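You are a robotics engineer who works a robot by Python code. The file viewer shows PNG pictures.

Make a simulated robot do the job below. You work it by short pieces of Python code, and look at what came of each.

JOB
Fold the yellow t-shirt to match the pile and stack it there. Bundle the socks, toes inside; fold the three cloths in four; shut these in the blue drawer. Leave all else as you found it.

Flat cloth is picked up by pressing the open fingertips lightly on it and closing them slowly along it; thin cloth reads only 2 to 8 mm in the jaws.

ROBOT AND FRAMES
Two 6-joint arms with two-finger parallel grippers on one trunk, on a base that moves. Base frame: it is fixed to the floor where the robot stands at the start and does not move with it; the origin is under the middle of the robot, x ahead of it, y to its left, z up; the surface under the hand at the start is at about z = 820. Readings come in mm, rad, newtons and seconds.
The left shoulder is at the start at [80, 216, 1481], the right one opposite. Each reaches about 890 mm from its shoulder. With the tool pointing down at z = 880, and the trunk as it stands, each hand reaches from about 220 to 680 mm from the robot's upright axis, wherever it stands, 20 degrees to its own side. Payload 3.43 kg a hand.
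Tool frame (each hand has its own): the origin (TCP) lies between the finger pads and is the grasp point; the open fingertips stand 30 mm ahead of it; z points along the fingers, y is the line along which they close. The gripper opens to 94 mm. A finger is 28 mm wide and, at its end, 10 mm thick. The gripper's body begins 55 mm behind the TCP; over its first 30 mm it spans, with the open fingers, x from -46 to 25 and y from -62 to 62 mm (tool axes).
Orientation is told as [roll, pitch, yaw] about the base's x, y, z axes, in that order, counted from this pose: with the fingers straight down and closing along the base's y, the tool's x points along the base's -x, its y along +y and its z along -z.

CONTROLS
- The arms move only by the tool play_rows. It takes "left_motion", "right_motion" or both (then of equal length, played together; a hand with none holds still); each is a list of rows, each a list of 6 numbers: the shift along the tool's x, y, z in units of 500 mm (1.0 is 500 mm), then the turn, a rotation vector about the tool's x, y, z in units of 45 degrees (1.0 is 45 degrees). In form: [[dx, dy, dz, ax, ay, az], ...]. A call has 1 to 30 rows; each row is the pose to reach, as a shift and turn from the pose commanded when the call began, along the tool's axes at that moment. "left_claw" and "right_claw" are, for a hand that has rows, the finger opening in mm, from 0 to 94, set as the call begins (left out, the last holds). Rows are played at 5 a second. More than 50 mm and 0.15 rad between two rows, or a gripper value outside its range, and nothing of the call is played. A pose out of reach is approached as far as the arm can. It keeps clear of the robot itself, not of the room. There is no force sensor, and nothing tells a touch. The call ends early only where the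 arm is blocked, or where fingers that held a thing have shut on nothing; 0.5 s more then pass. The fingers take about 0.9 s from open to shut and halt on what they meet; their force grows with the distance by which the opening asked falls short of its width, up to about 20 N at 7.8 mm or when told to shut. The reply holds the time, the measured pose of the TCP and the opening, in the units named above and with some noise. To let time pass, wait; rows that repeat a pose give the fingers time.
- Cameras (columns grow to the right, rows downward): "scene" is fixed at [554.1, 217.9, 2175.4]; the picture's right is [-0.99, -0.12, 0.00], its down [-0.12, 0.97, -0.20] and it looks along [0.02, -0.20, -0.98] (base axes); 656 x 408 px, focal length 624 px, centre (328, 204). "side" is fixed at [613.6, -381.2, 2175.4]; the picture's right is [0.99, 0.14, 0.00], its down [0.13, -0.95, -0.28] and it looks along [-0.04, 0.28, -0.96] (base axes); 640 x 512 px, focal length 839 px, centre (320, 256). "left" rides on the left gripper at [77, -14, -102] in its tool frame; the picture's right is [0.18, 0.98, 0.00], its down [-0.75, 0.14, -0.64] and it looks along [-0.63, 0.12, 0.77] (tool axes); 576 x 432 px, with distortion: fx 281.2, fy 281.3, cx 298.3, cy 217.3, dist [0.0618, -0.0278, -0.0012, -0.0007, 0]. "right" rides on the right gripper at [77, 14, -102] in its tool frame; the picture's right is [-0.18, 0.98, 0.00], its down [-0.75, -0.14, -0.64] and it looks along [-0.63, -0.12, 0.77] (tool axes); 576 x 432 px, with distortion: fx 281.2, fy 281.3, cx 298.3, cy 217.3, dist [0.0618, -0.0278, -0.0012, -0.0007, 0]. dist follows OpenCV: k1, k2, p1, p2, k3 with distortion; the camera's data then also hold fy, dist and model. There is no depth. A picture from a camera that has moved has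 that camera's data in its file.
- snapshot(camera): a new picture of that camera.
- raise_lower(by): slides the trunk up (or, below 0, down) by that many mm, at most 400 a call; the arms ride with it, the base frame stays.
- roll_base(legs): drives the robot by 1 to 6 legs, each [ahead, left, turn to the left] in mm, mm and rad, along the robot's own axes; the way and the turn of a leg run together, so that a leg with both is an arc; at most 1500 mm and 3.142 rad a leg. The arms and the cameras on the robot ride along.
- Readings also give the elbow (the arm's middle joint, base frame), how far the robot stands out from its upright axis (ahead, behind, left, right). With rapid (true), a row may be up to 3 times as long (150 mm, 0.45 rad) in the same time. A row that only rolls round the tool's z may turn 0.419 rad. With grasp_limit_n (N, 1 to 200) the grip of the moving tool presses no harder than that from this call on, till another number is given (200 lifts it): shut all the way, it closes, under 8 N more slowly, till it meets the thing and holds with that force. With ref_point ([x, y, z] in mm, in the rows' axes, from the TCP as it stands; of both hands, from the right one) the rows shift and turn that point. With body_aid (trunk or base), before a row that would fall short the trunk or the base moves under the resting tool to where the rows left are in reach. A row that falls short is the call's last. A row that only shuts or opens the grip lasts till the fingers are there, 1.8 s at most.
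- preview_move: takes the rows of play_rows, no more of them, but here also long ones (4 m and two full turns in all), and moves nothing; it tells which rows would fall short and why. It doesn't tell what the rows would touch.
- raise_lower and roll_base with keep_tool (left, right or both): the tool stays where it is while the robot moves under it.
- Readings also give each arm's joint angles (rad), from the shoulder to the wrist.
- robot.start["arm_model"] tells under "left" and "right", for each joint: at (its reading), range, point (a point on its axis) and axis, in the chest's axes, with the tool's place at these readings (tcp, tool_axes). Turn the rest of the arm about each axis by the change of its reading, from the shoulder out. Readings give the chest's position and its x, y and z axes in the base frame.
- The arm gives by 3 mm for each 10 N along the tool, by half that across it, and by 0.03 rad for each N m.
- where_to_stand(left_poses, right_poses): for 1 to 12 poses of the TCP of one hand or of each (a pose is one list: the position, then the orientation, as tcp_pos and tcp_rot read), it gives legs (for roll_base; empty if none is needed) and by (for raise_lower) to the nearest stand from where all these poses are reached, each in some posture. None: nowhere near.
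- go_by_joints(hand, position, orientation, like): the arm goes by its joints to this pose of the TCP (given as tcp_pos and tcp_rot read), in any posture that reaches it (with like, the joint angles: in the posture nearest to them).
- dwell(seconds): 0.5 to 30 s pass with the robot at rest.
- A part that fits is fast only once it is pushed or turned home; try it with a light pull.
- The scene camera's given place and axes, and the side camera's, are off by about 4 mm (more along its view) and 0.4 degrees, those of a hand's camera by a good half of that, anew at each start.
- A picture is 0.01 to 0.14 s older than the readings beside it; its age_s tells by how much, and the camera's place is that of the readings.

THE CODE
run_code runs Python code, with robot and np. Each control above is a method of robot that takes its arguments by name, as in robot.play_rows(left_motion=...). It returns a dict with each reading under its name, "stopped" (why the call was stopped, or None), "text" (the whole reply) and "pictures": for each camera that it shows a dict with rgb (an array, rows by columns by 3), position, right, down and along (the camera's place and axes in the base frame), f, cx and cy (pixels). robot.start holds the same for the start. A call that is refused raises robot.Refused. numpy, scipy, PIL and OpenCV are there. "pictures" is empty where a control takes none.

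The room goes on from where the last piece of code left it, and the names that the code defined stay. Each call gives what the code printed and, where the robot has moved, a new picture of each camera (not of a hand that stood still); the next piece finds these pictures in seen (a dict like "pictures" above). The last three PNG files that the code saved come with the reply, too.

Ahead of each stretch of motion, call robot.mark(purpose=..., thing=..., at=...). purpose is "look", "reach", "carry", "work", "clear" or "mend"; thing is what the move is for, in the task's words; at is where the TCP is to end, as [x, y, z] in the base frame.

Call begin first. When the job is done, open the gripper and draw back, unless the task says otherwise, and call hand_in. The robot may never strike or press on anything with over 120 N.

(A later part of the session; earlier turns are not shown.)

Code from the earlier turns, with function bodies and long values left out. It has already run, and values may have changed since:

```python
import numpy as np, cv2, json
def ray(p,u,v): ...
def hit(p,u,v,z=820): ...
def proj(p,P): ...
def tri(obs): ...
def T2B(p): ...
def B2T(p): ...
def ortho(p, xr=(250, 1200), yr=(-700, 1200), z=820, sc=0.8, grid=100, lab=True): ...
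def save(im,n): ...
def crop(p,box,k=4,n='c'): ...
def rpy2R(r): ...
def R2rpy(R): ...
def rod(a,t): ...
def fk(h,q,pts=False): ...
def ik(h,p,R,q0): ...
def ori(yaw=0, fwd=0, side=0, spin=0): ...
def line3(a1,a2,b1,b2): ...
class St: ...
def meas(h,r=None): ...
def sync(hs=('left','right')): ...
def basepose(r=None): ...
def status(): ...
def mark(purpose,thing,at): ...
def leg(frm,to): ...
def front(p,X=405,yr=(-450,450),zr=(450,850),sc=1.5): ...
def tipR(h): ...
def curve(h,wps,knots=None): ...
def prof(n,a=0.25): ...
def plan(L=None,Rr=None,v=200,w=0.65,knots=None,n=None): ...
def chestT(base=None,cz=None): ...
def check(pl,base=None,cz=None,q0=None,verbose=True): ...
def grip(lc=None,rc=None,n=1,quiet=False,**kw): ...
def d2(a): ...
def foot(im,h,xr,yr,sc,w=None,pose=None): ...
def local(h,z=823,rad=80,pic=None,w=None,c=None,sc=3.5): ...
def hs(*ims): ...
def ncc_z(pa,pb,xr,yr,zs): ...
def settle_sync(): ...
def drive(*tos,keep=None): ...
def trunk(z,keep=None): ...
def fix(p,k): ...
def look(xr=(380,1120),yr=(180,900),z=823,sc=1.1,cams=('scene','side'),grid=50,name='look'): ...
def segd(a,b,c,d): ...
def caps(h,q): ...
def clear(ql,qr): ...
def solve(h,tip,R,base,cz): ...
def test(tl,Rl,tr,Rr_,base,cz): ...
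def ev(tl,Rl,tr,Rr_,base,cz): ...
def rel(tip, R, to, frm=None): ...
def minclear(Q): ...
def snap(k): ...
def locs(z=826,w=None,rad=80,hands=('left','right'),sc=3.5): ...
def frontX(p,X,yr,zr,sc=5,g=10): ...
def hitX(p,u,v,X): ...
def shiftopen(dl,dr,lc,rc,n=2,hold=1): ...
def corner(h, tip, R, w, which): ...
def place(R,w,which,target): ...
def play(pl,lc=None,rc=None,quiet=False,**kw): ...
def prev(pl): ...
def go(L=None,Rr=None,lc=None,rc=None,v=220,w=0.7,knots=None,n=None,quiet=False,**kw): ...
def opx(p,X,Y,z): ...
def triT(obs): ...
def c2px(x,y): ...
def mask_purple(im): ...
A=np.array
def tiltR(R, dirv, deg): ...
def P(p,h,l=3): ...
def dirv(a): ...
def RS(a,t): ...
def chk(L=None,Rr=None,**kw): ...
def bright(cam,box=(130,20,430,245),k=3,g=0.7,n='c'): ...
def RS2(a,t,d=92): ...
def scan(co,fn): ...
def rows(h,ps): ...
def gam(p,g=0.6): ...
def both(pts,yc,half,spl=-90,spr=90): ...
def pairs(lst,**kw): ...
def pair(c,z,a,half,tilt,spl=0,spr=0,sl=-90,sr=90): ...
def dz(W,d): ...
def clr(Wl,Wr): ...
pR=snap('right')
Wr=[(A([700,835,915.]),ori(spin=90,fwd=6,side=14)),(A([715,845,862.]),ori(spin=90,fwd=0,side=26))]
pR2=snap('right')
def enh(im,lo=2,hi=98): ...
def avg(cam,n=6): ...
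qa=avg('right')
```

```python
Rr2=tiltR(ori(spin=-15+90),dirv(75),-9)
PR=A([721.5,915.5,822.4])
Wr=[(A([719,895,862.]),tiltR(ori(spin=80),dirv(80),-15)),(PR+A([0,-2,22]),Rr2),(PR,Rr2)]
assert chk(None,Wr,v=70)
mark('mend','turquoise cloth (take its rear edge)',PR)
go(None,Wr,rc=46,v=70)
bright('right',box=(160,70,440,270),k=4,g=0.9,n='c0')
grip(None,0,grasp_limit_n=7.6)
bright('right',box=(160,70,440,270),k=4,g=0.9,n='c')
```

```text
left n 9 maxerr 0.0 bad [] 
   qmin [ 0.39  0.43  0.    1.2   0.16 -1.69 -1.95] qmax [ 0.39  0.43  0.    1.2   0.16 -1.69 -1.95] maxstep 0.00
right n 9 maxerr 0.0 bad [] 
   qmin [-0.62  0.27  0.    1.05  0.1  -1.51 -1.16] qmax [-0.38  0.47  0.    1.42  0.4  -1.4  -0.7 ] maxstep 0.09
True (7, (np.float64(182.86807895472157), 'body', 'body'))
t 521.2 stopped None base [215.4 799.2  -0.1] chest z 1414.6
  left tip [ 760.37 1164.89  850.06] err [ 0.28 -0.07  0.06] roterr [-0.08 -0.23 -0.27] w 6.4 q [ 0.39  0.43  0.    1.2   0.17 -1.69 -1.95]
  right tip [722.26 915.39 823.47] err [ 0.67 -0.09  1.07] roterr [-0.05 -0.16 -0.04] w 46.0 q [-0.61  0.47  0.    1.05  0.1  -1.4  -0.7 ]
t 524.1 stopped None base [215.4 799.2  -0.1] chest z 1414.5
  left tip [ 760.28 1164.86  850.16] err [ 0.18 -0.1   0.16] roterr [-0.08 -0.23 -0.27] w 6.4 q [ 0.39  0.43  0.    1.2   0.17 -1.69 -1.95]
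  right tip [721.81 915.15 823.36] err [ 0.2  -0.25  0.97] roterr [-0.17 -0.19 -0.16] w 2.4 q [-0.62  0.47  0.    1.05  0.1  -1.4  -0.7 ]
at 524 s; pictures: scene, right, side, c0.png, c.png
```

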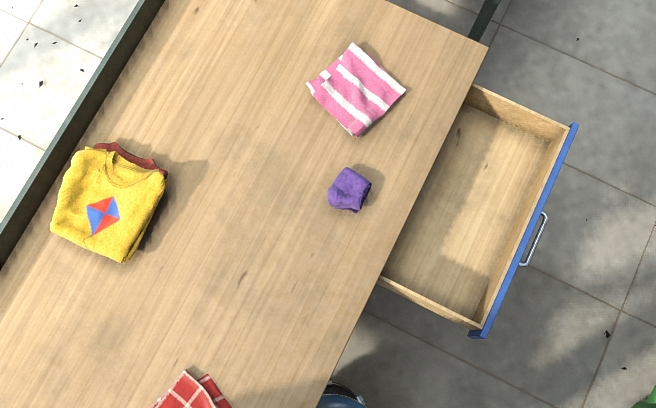

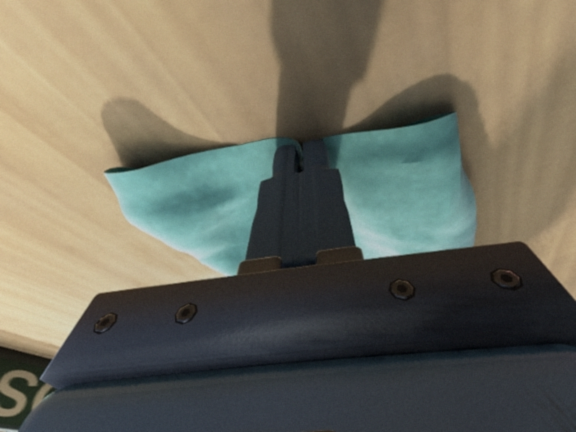

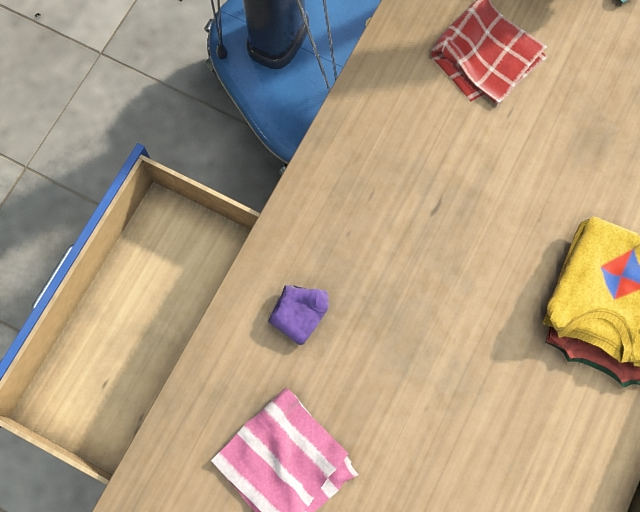

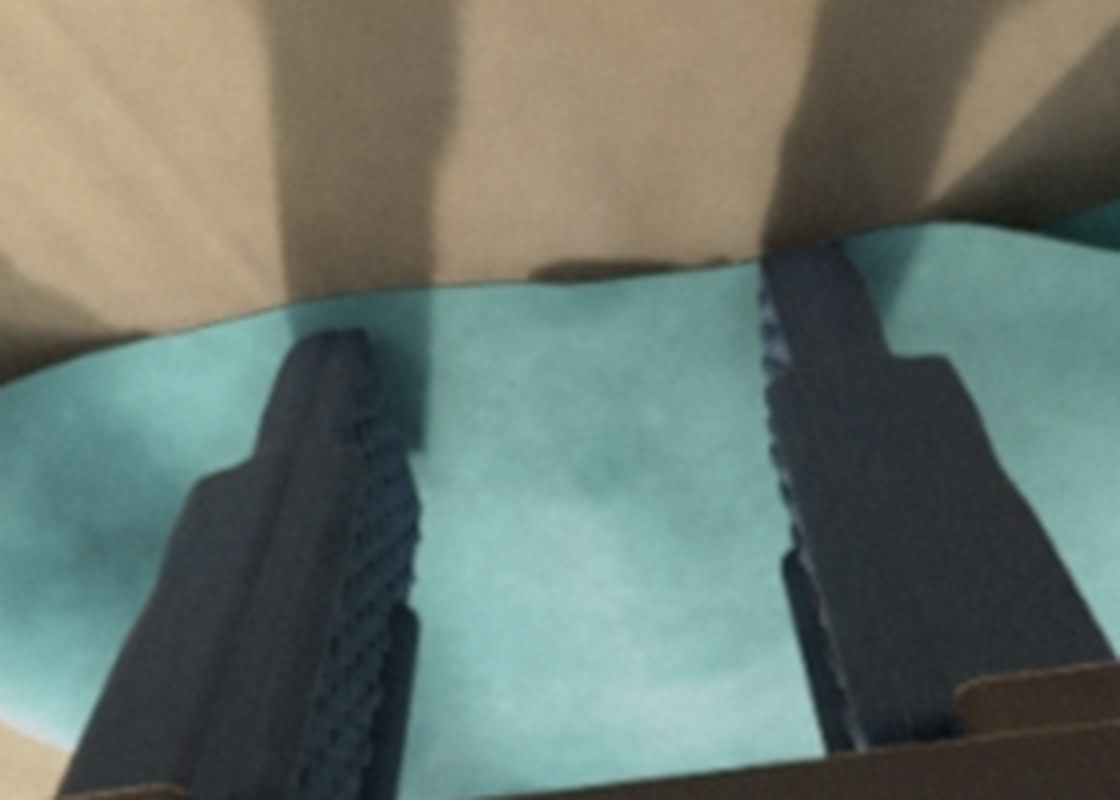

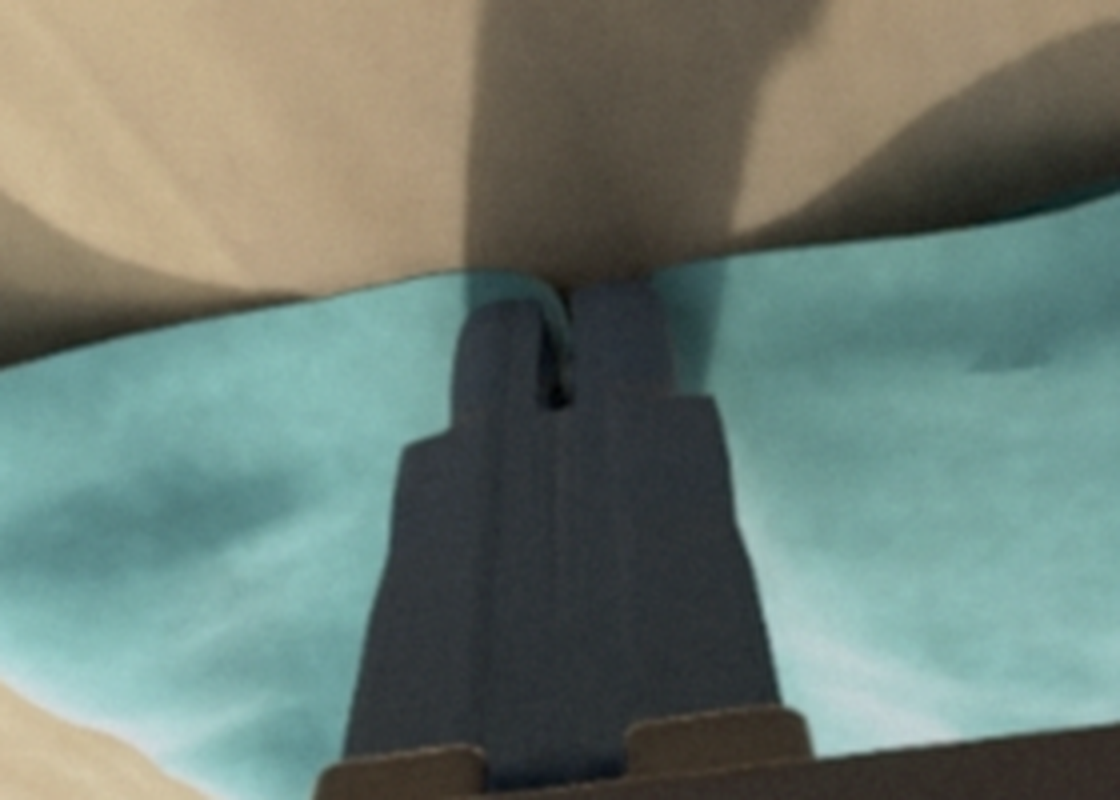

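```python
status()
tl,Rl0=tipR('left'); tr,Rr0=tipR('right')
c=(tl+tr)/2; d=tl-tr; print(c,np.linalg.norm(d[:2]),np.degrees(np.arctan2(d[1],d[0]))-90)
up=[((741,1036),878,-8,128,1,10,9),((742,1025),945,-3,131,9,11,7),((748,1018),1000,8,132,16,12,7),((757,1019),1012,20,132,20,12,8)]
L,Rr=pairs(up); L=[(t+A([0,0,d_]),R) for (t,R),d_ in zip(L,(-4,-14,-18,-18))]
print(chk(L,Rr,v=140))
```

```text
t 524.1 stopped None base [215.4 799.2  -0.1] chest z 1414.5
  left tip [ 760.28 1164.86  850.16] err [ 0.18 -0.1   0.16] roterr [-0.08 -0.23 -0.27] w 6.4 q [ 0.39  0.43  0.    1.2   0.17 -1.69 -1.95]
  right tip [721.81 915.15 823.36] err [ 0.2  -0.25  0.97] roterr [-0.17 -0.19 -0.16] w 2.4 q [-0.62  0.47  0.    1.05  0.1  -1.4  -0.7 ]
[ 740.75 1040.25  836.2 ] 252.4529659164257 -8.77204501016054
left n 12 maxerr 0.0 bad [] 
   qmin [ 0.39  0.11  0.    1.22  0.16 -1.91 -2.06] qmax [ 0.44  0.43  0.    2.07  0.3  -1.71 -1.58] maxstep 0.12
right n 12 maxerr 0.0 bad [] 
   qmin [-0.62  0.42  0.    1.09 -0.01 -1.77 -1.4 ] qmax [-0.52  0.52  0.    1.6   0.1  -1.43 -0.72] maxstep 0.10
True (0, (np.float64(185.24795659672452), 'body', 'body'))
True
at 524 s; pictures: none, as the robot has not moved
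```

```python
mark('mend','turquoise cloth (hang it from its mid-line)',Rr[-1][0])
go(L,Rr,lc=0,rc=0,v=140,grasp_limit_n=200)
save(hs(snap('left')['rgb'],snap('right')['rgb']),'h')
```

```text
t 527.0 stopped None base [215.4 799.2  -0.1] chest z 1414.5
  left tip [ 712.62 1142.36  994.16] err [ 0.66 -0.76  0.13] roterr [ 0.22 -0.22 -0.11] w 6.4 q [ 0.42  0.11  0.    2.07  0.24 -1.83 -1.57]
  right tip [ 802.79  894.72 1012.36] err [ 0.63 -0.15  0.38] roterr [-0.14  0.02 -0.17] w 2.4 q [-0.52  0.52  0.    1.52  0.08 -1.68 -1.4 ]
at 528 s; pictures: scene, right, left, side, h.png
```

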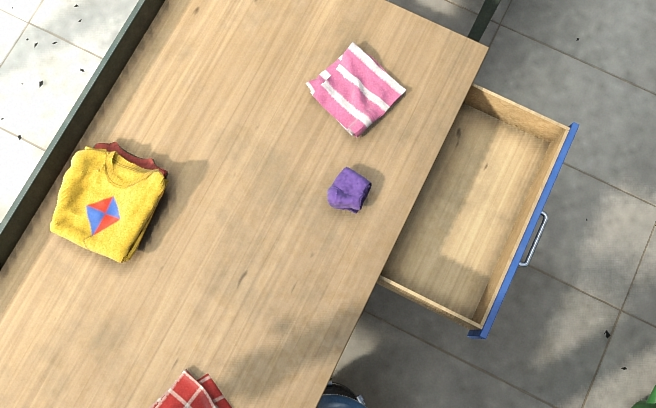

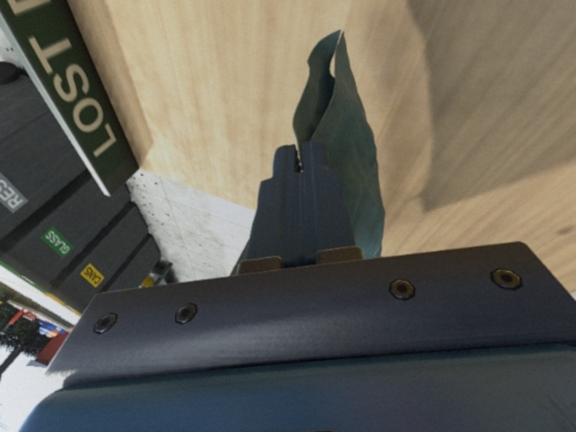

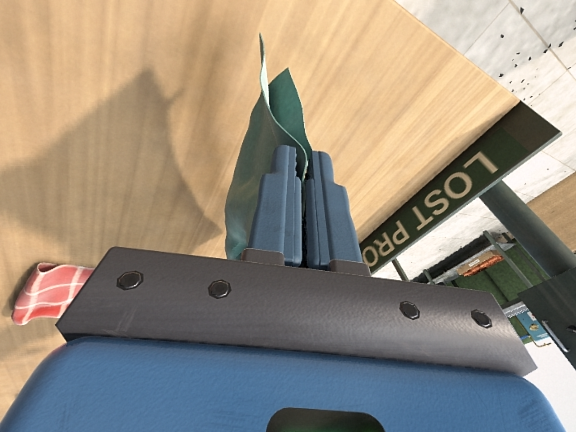

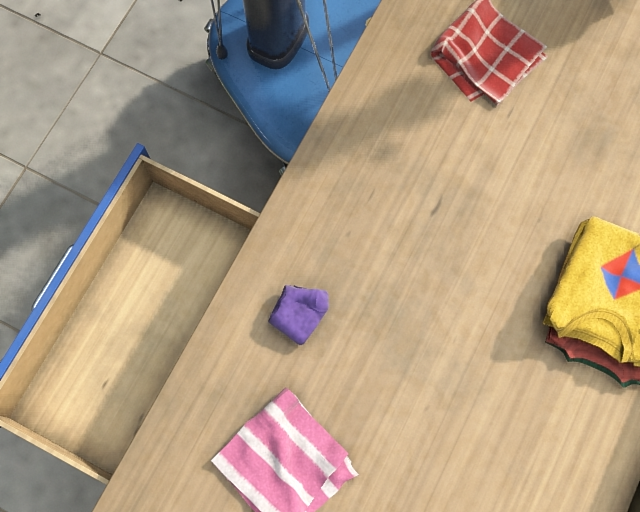

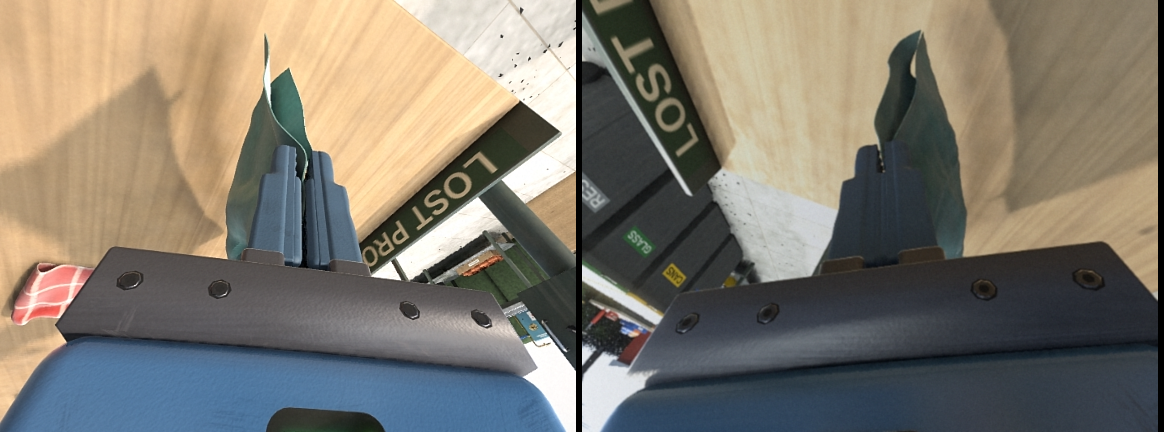

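```python
up=[((748,1032),1010,36,134,22,12,8),((731,1045),1006,54,136,23,12,8)]
dn=[((716,1025),978,54,136,24,11,8),((658,946),888,54,136,23,9,6),((624,899),834,54,136,21,8,6)]
L,Rr=pairs(up+dn); L=[(t+A([0,0,d_]),R) for (t,R),d_ in zip(L,(-18,-18,-18,-12,-2))]
assert chk(L,Rr,v=140) and prev(plan(L,Rr,v=140))
Ldn,Rdn=L[2:],Rr[2:]
mark('mend','turquoise cloth (fold it in half again)',Rr[1][0])
go(L[:2],Rr[:2],v=140)
save(hs(snap('left')['rgb'],snap('right')['rgb']),'h')
```

```text
left n 20 maxerr 0.0 bad [] 
   qmin [-0.53 -0.53  0.    2.09 -0.35 -1.83 -1.56] qmax [ 0.42  0.1   0.    2.38  0.23 -1.4  -0.1 ] maxstep 0.12
right n 20 maxerr 0.0 bad [] 
   qmin [-0.52  0.23  0.    1.06  0.09 -1.67 -2.19] qmax [-0.36  0.76  0.    1.51  0.31 -1.39 -1.43] maxstep 0.10
True (19, (np.float64(181.28058446964275), 'wrist', 'fore'))
t 530.1 stopped None base [215.4 799.2  -0.1] chest z 1414.5
  left tip [ 621.42 1124.73  988.07] err [ 0.5  -0.23  0.09] roterr [-0.04  0.08  0.16] w 6.4 q [ 0.27 -0.21  0.    2.38 -0.08 -1.72 -0.97]
  right tip [ 840.84  964.47 1005.59] err [-0.14 -0.7  -0.45] roterr [ 0.24  0.16 -0.15] w 2.4 q [-0.5   0.76  0.    1.05  0.3  -1.51 -2.01]
at 531 s; pictures: scene, right, left, side, h.png
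```

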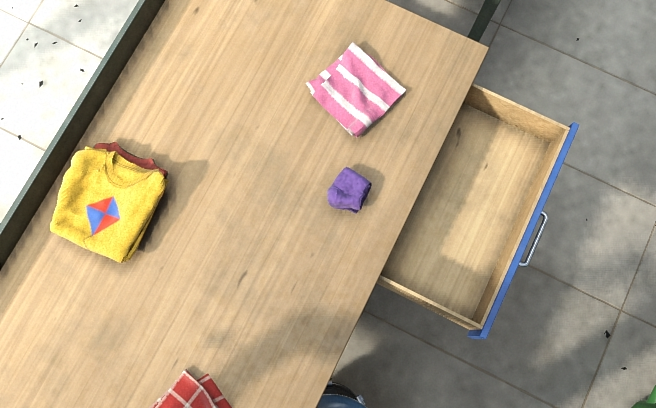

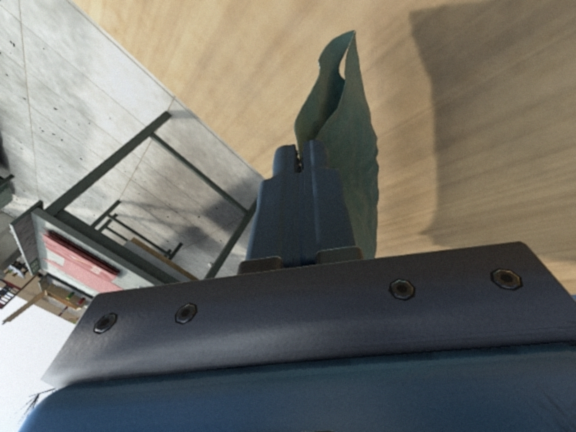

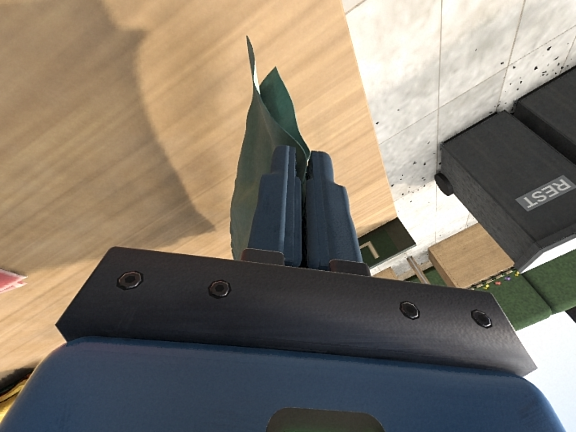

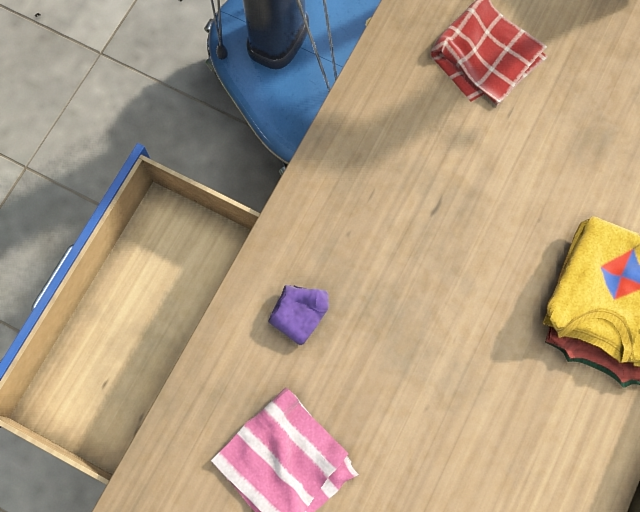

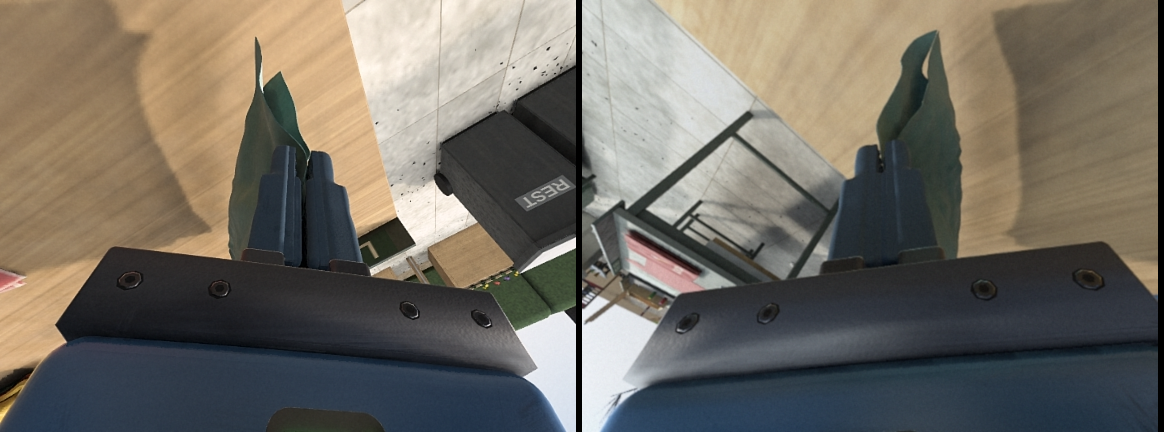

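```python
mark('mend','turquoise cloth (fold it in half again)',Rdn[-1][0])
go(Ldn,Rdn,v=125)
save(hs(snap('left')['rgb'],snap('right')['rgb']),'h')
locs(z=824,rad=190,sc=1.6)
```

```text
t 534.2 stopped None base [215.4 799.2  -0.1] chest z 1414.5
  left tip [514.12 978.84 831.97] err [ 0.12 -0.08 -0.03] roterr [-0.02 -0.04 -0.03] w 6.4 q [-0.53 -0.53  0.    2.11 -0.35 -1.41 -0.1 ]
  right tip [734.52 818.82 834.19] err [ 0.45 -0.33  0.15] roterr [ 0.18 -0.1   0.03] w 2.4 q [-0.35  0.23  0.    1.4   0.3  -1.38 -2.2 ]
at 534 s; pictures: scene, right, left, side, h.png, loc.png
```

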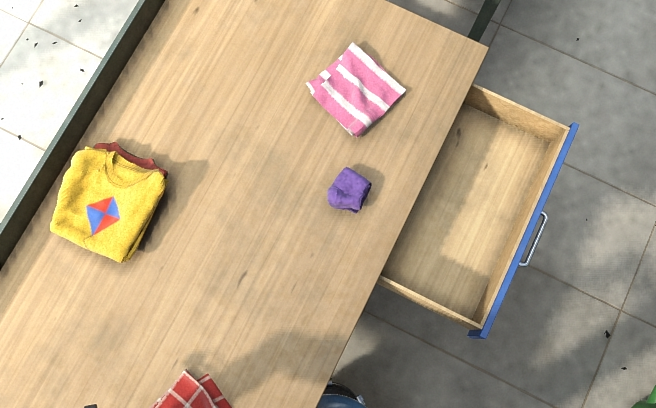

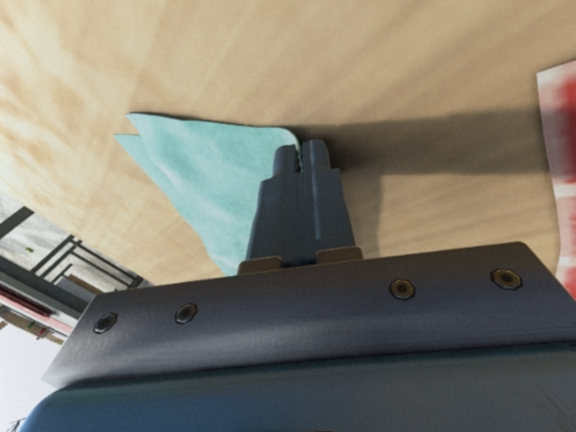

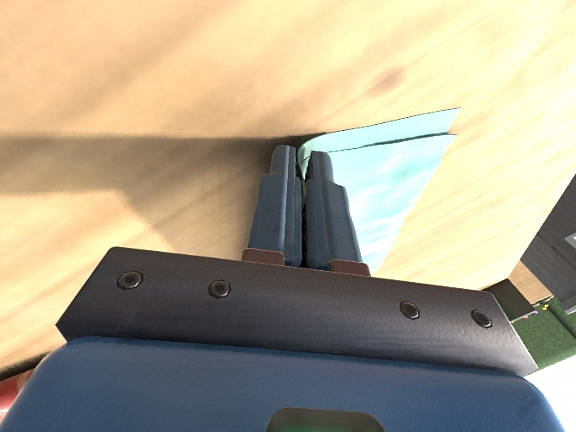

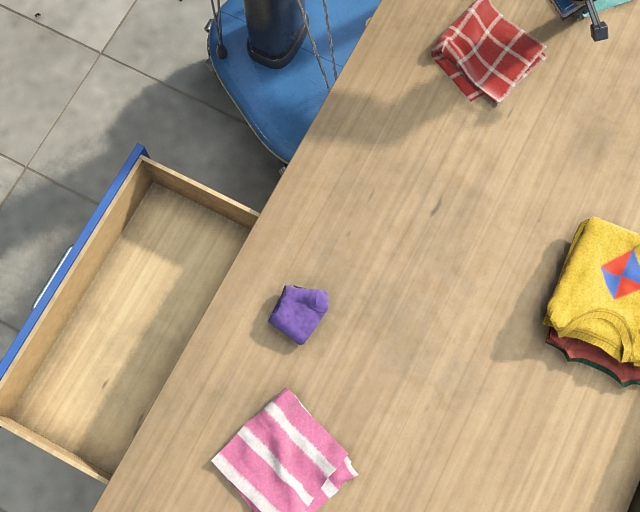

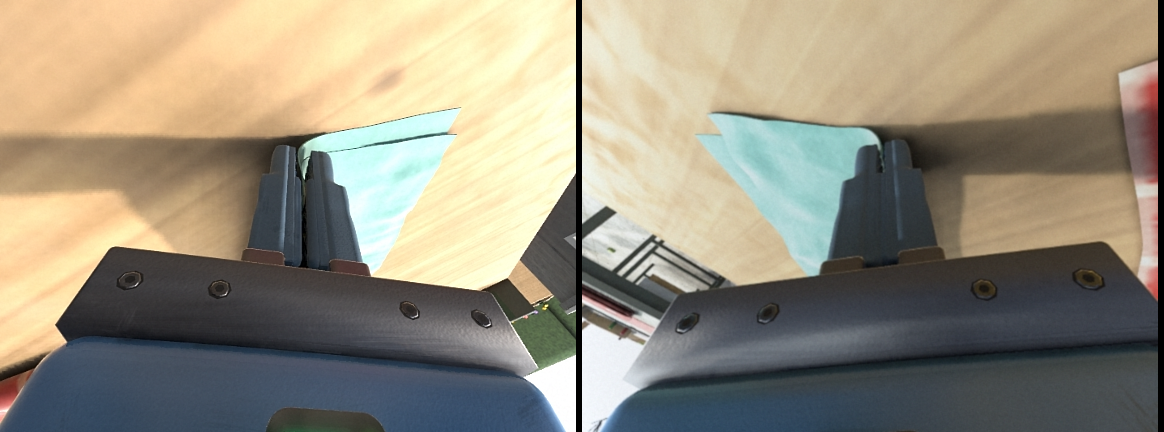

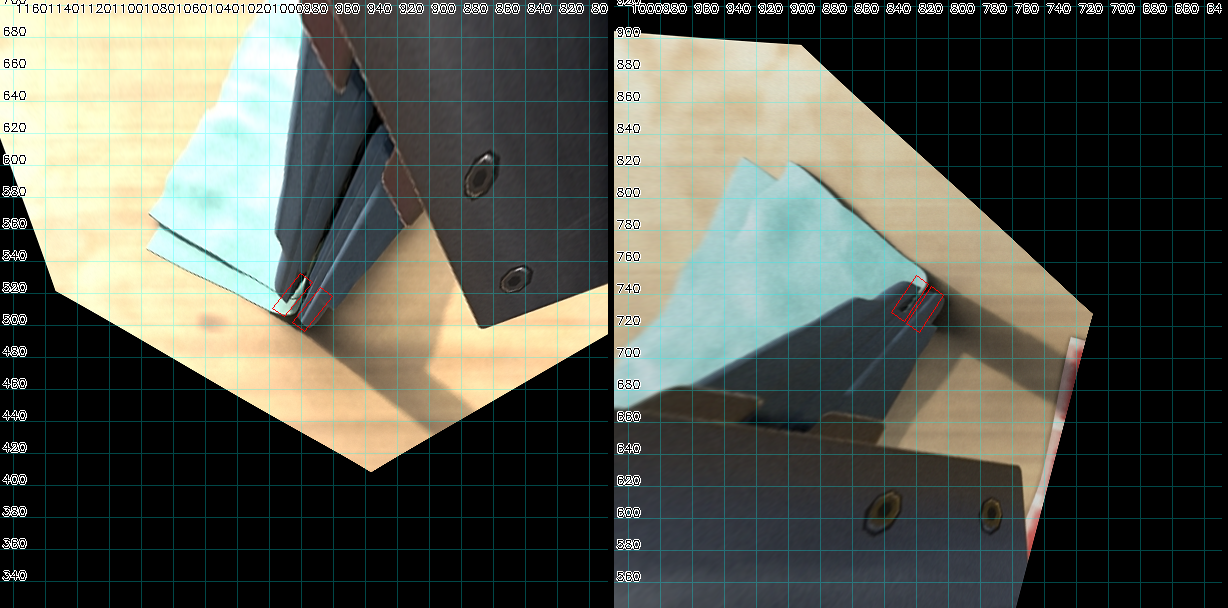

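```python
pl_,Rl_=tipR('left'); pr_,Rr_=tipR('right')
Hl,Hr=pair((651,934),868,-32,66,0,0,8)
L=[(pl_-54*Rl_[:,2],Rl_),(A([578,1025,905.]),ori(spin=-80,fwd=8)),Hl]
Rr=[(pr_-36*Rr_[:,2],Rr_),(A([678,830,895.]),ori(spin=101,fwd=8)),Hr]
assert chk(L,Rr,v=200) and prev(plan(L,Rr,v=200))
mark('clear','turquoise cloth',Rr[0][0])
grip(28,24,quiet=True)
mark('reach','turquoise cloth',Hr[0])
go(L,Rr,v=200)
locs(z=823,rad=200,sc=1.6)
save(hs(snap('left')['rgb'],snap('right')['rgb']),'h')
```

```text
left n 16 maxerr 0.0 bad [] 
   qmin [-0.64 -0.56  0.    1.72 -0.36 -1.87 -2.07] qmax [ 0.04  0.11  0.    2.34  0.02 -1.44 -0.05] maxstep 0.28
right n 16 maxerr 0.0 bad [] 
   qmin [-0.72  0.14  0.    1.45 -0.08 -1.77 -2.19] qmax [-0.34  0.22  0.    1.68  0.29 -1.42 -0.28] maxstep 0.16
True (15, (np.float64(51.259987369449846), 'fore', 'wrist'))
t 538.8 stopped None base [215.4 799.2  -0.1] chest z 1414.5
  left tip [686.   989.23 867.8 ] err [ 0.02 -0.75 -0.2 ] roterr [-0.   -0.   -0.11] w 27.6 q [-0.07  0.11  0.    1.72 -0.   -1.83 -2.06]
  right tip [616.44 877.67 867.39] err [ 0.36 -0.26 -0.61] roterr [-0.17 -0.09 -0.05] w 24.4 q [-0.72  0.14  0.    1.67  0.04 -1.68 -0.29]
at 539 s; pictures: scene, right, left, side, loc.png, h.png
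```

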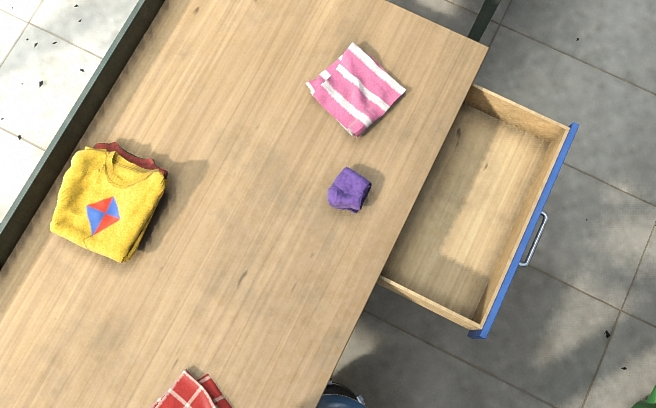

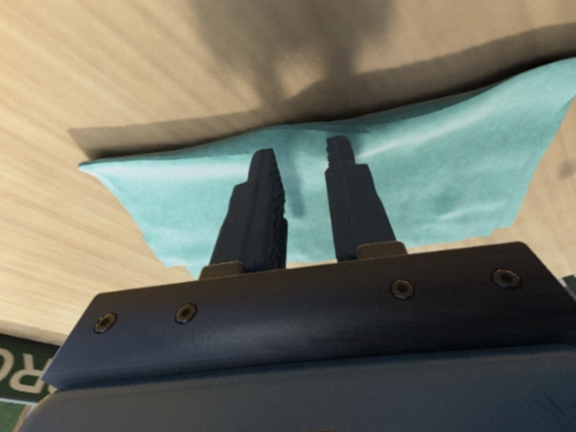

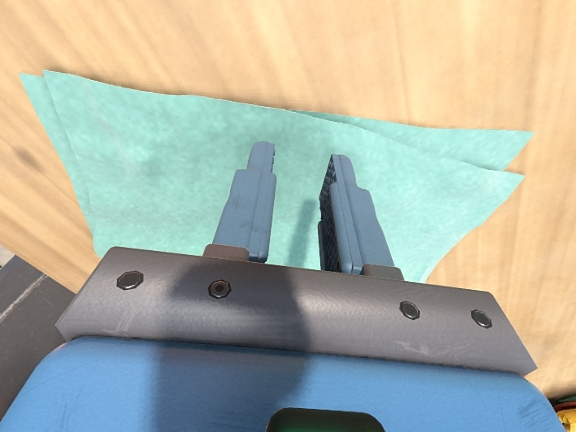

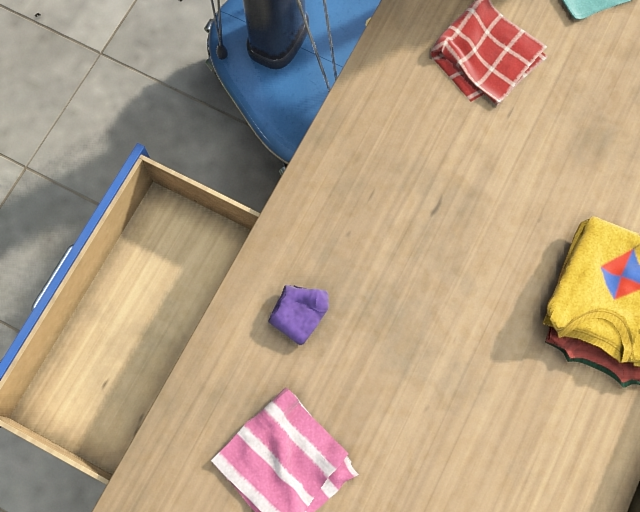

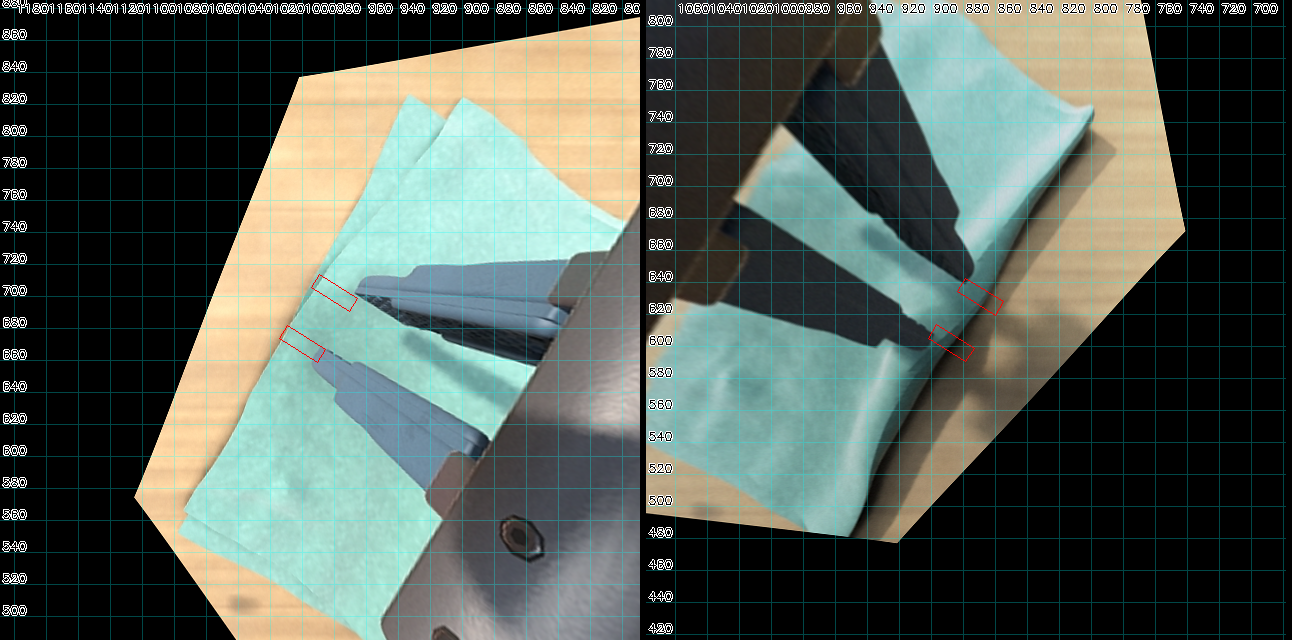

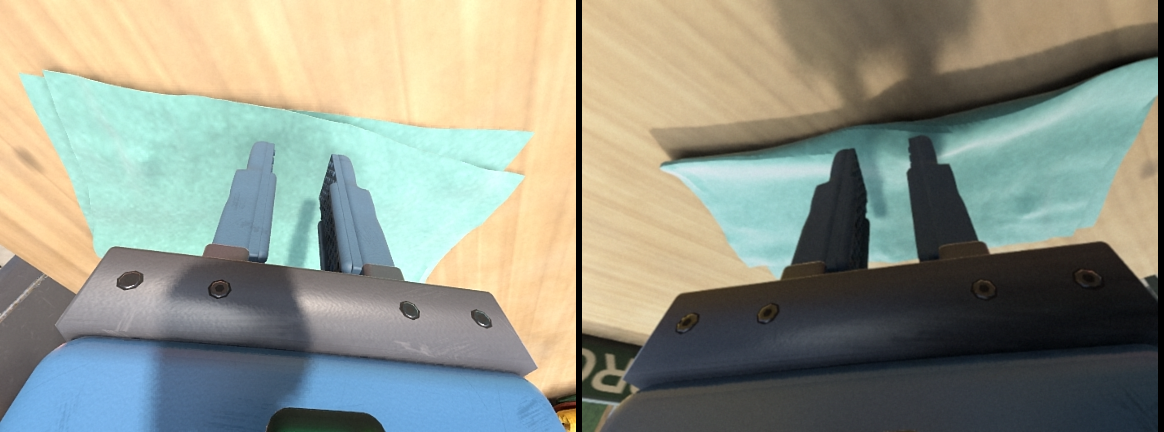

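```python
Rr2=tiltR(ori(spin=-32+90),dirv(58),-8)
PR=A([624.3,890.4,822.5])
mark('reach','turquoise cloth',PR)
go(None,[(PR+A([0,0,28]),Rr2),(PR,Rr2)],rc=50,v=50)
bright('right',box=(160,70,440,250),k=4,g=0.9,n='c')
save(hs(snap('left')['rgb'],snap('right')['rgb']),'h')
```

```text
t 540.5 stopped None base [215.4 799.2  -0.1] chest z 1414.6
  left tip [686.13 989.31 868.5 ] err [ 0.12 -0.71  0.5 ] roterr [ 0.1  -0.06  0.01] w 27.6 q [-0.07  0.11  0.    1.72  0.   -1.83 -2.06]
  right tip [625.01 890.11 823.29] err [ 0.66 -0.2   0.79] roterr [-0.17 -0.09 -0.05] w 50.4 q [-0.73  0.18  0.    1.48  0.04 -1.53 -0.29]
at 541 s; pictures: scene, right, side, c.png, h.png
```

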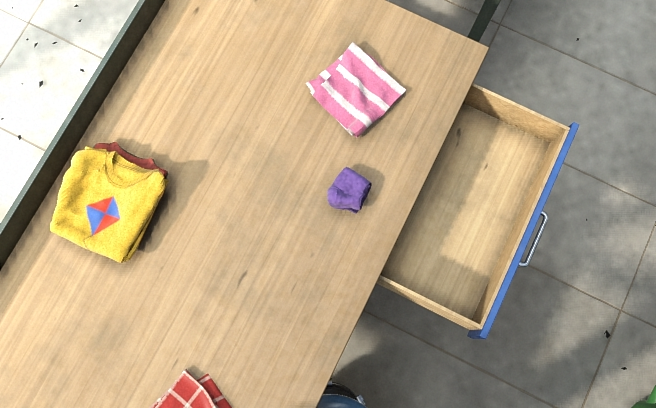

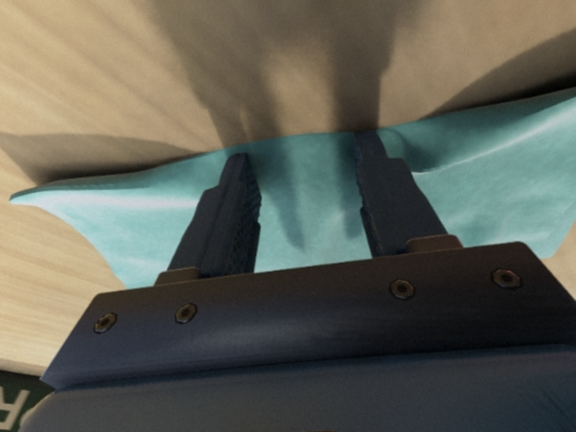

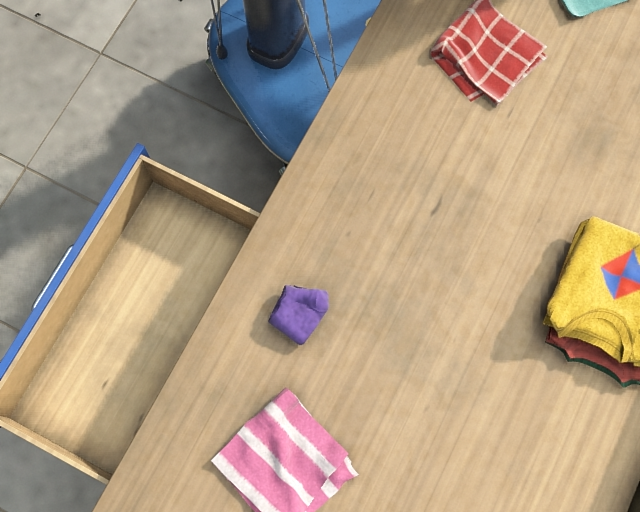

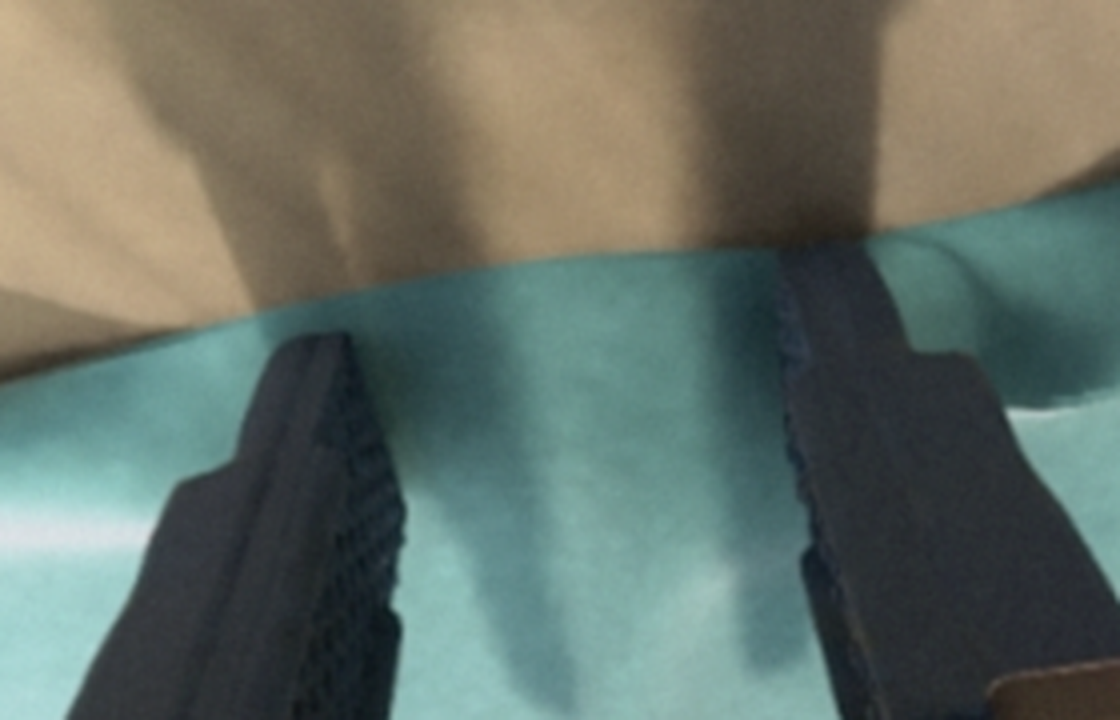

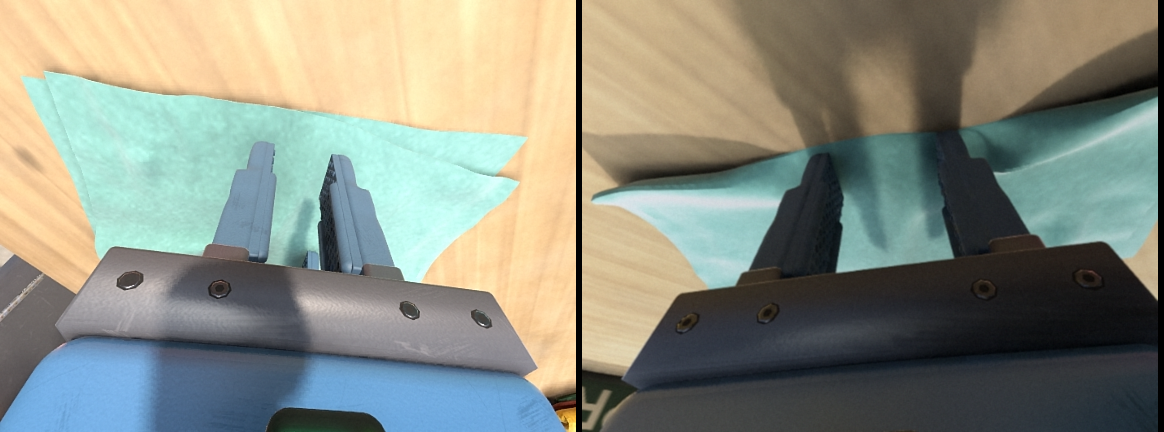

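```python
Rr3=tiltR(ori(spin=-32+90),dirv(58),-2)
PR3=A([624.3,890.4,820.9])
print(clr(tipR('left'),(PR3,Rr3)))
go(None,[(PR3,Rr3)],v=50,w=0.4)
mark('work','turquoise cloth',PR3+A([0,0,28]))
grip(None,0,grasp_limit_n=7.6)
bright('right',box=(160,70,440,250),k=4,g=0.9,n='c')
save(hs(snap('left')['rgb'],snap('right')['rgb']),'h')
```

```text
(array([-0.06,  0.11,  0.  ,  1.72,  0.  , -1.83, -2.07]), array([-0.75,  0.24,  0.  ,  1.39,  0.01, -1.6 , -0.27]), np.float64(0.0), (0, (np.float64(23.331435694559133), 'fore', 'wrist')))
t 541.3 stopped None base [215.4 799.2  -0.1] chest z 1414.5
  left tip [686.28 989.47 868.2 ] err [ 0.27 -0.55  0.2 ] roterr [ 0.1  -0.06  0.01] w 27.6 q [-0.07  0.11  0.    1.72  0.   -1.83 -2.06]
  right tip [624.65 890.35 822.02] err [ 0.35 -0.05  1.12] roterr [ 0.   -0.   -0.03] w 50.4 q [-0.74  0.24  0.    1.4   0.01 -1.61 -0.27]
t 545.1 stopped None base [215.4 799.2  -0.1] chest z 1414.6
  left tip [686.13 989.31 868.5 ] err [ 0.12 -0.71  0.5 ] roterr [ 0.1  -0.06  0.01] w 27.6 q [-0.07  0.11  0.    1.72  0.   -1.83 -2.06]
  right tip [624.93 890.   821.81] err [ 0.64 -0.27  0.92] roterr [-0.25  0.02  0.03] w 7.6 q [-0.74  0.25  0.    1.39  0.01 -1.61 -0.27]
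at 545 s; pictures: scene, right, side, c.png, h.png
```

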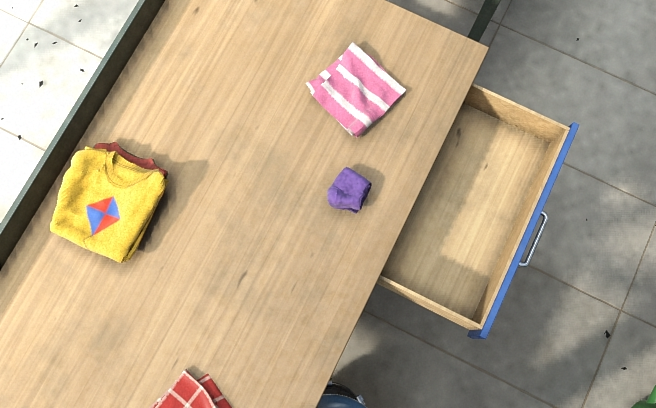

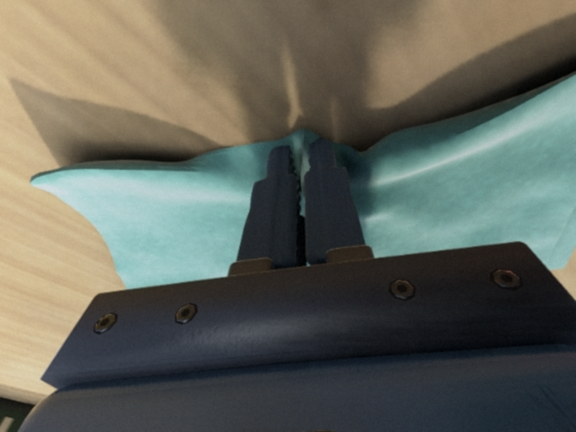

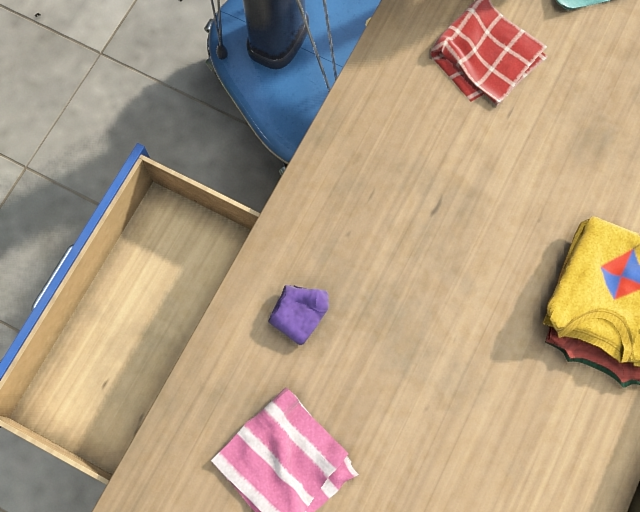

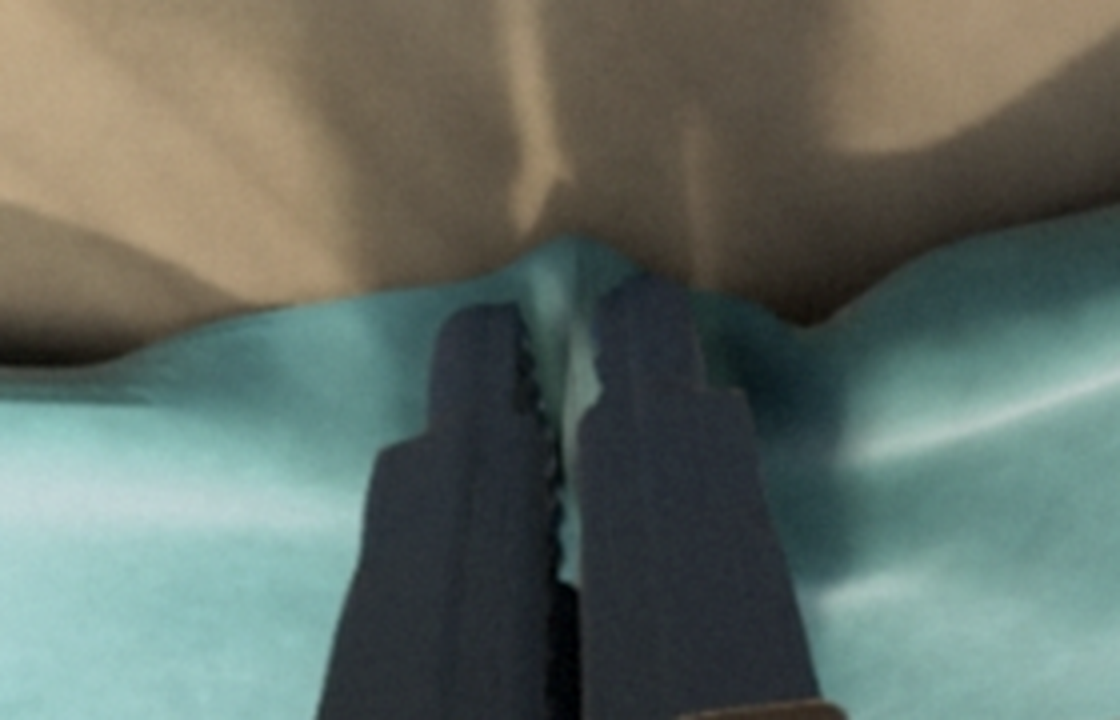

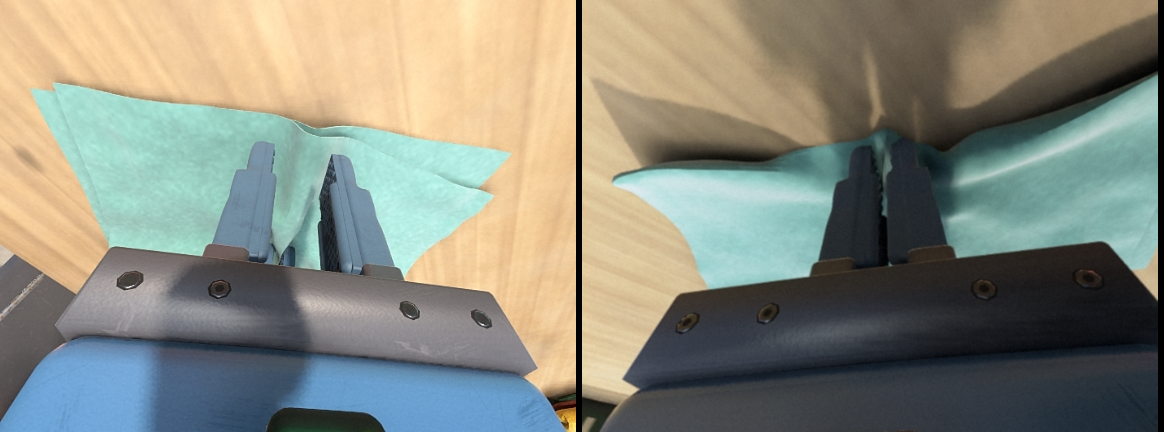

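```python
Rr4=tiltR(ori(spin=-32+90),dirv(58),-9)
PR4=PR3+A([0,0,14])
Rl2=ori(spin=-32-90)
PLh=A([686,989.5,848.])+dirv(58)*-4
print(clr((PLh-A([0,0,28]),Rl2),(PR4,Rr4)))
assert chk([(PLh,Rl2)],[(PR4,Rr4)],v=40)
go([(PLh,Rl2)],[(PR4,Rr4)],lc=58,rc=0,v=40,w=0.3,grasp_limit_n=200)
bright('left',box=(140,80,460,280),k=4,g=2.0,n='c')
locs(z=823,rad=200,sc=1.6)
```

```text
(array([-0.07,  0.09,  0.  ,  1.59,  0.  , -1.68, -2.06]), array([-0.73,  0.16,  0.  ,  1.54,  0.04, -1.55, -0.28]), np.float64(0.0), (0, (np.float64(36.64512450694137), 'hand', 'body')))
left n 4 maxerr 0.0 bad [] 
   qmin [-0.07  0.09  0.    1.67  0.   -1.82 -2.06] qmax [-0.06  0.1   0.    1.71  0.   -1.77 -2.06] maxstep 0.02
right n 4 maxerr 0.0 bad [] 
   qmin [-0.74  0.16  0.    1.42  0.02 -1.59 -0.28] qmax [-0.73  0.23  0.    1.54  0.04 -1.55 -0.27] maxstep 0.04
True (0, (np.float64(25.68599989177251), 'fore', 'wrist'))
t 546.5 stopped None base [215.4 799.2  -0.1] chest z 1414.5
  left tip [683.96 985.8  848.2 ] err [ 0.05 -0.36  0.2 ] roterr [ 0.1  -0.06  0.01] w 57.6 q [-0.08  0.1   0.    1.67  0.   -1.77 -2.05]
  right tip [624.52 889.47 834.78] err [ 0.19 -0.98 -0.13] roterr [ 0.09 -0.06 -0.03] w 2.0 q [-0.72  0.16  0.    1.54  0.04 -1.55 -0.29]
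at 546 s; pictures: scene, right, left, side, c.png, loc.png
```

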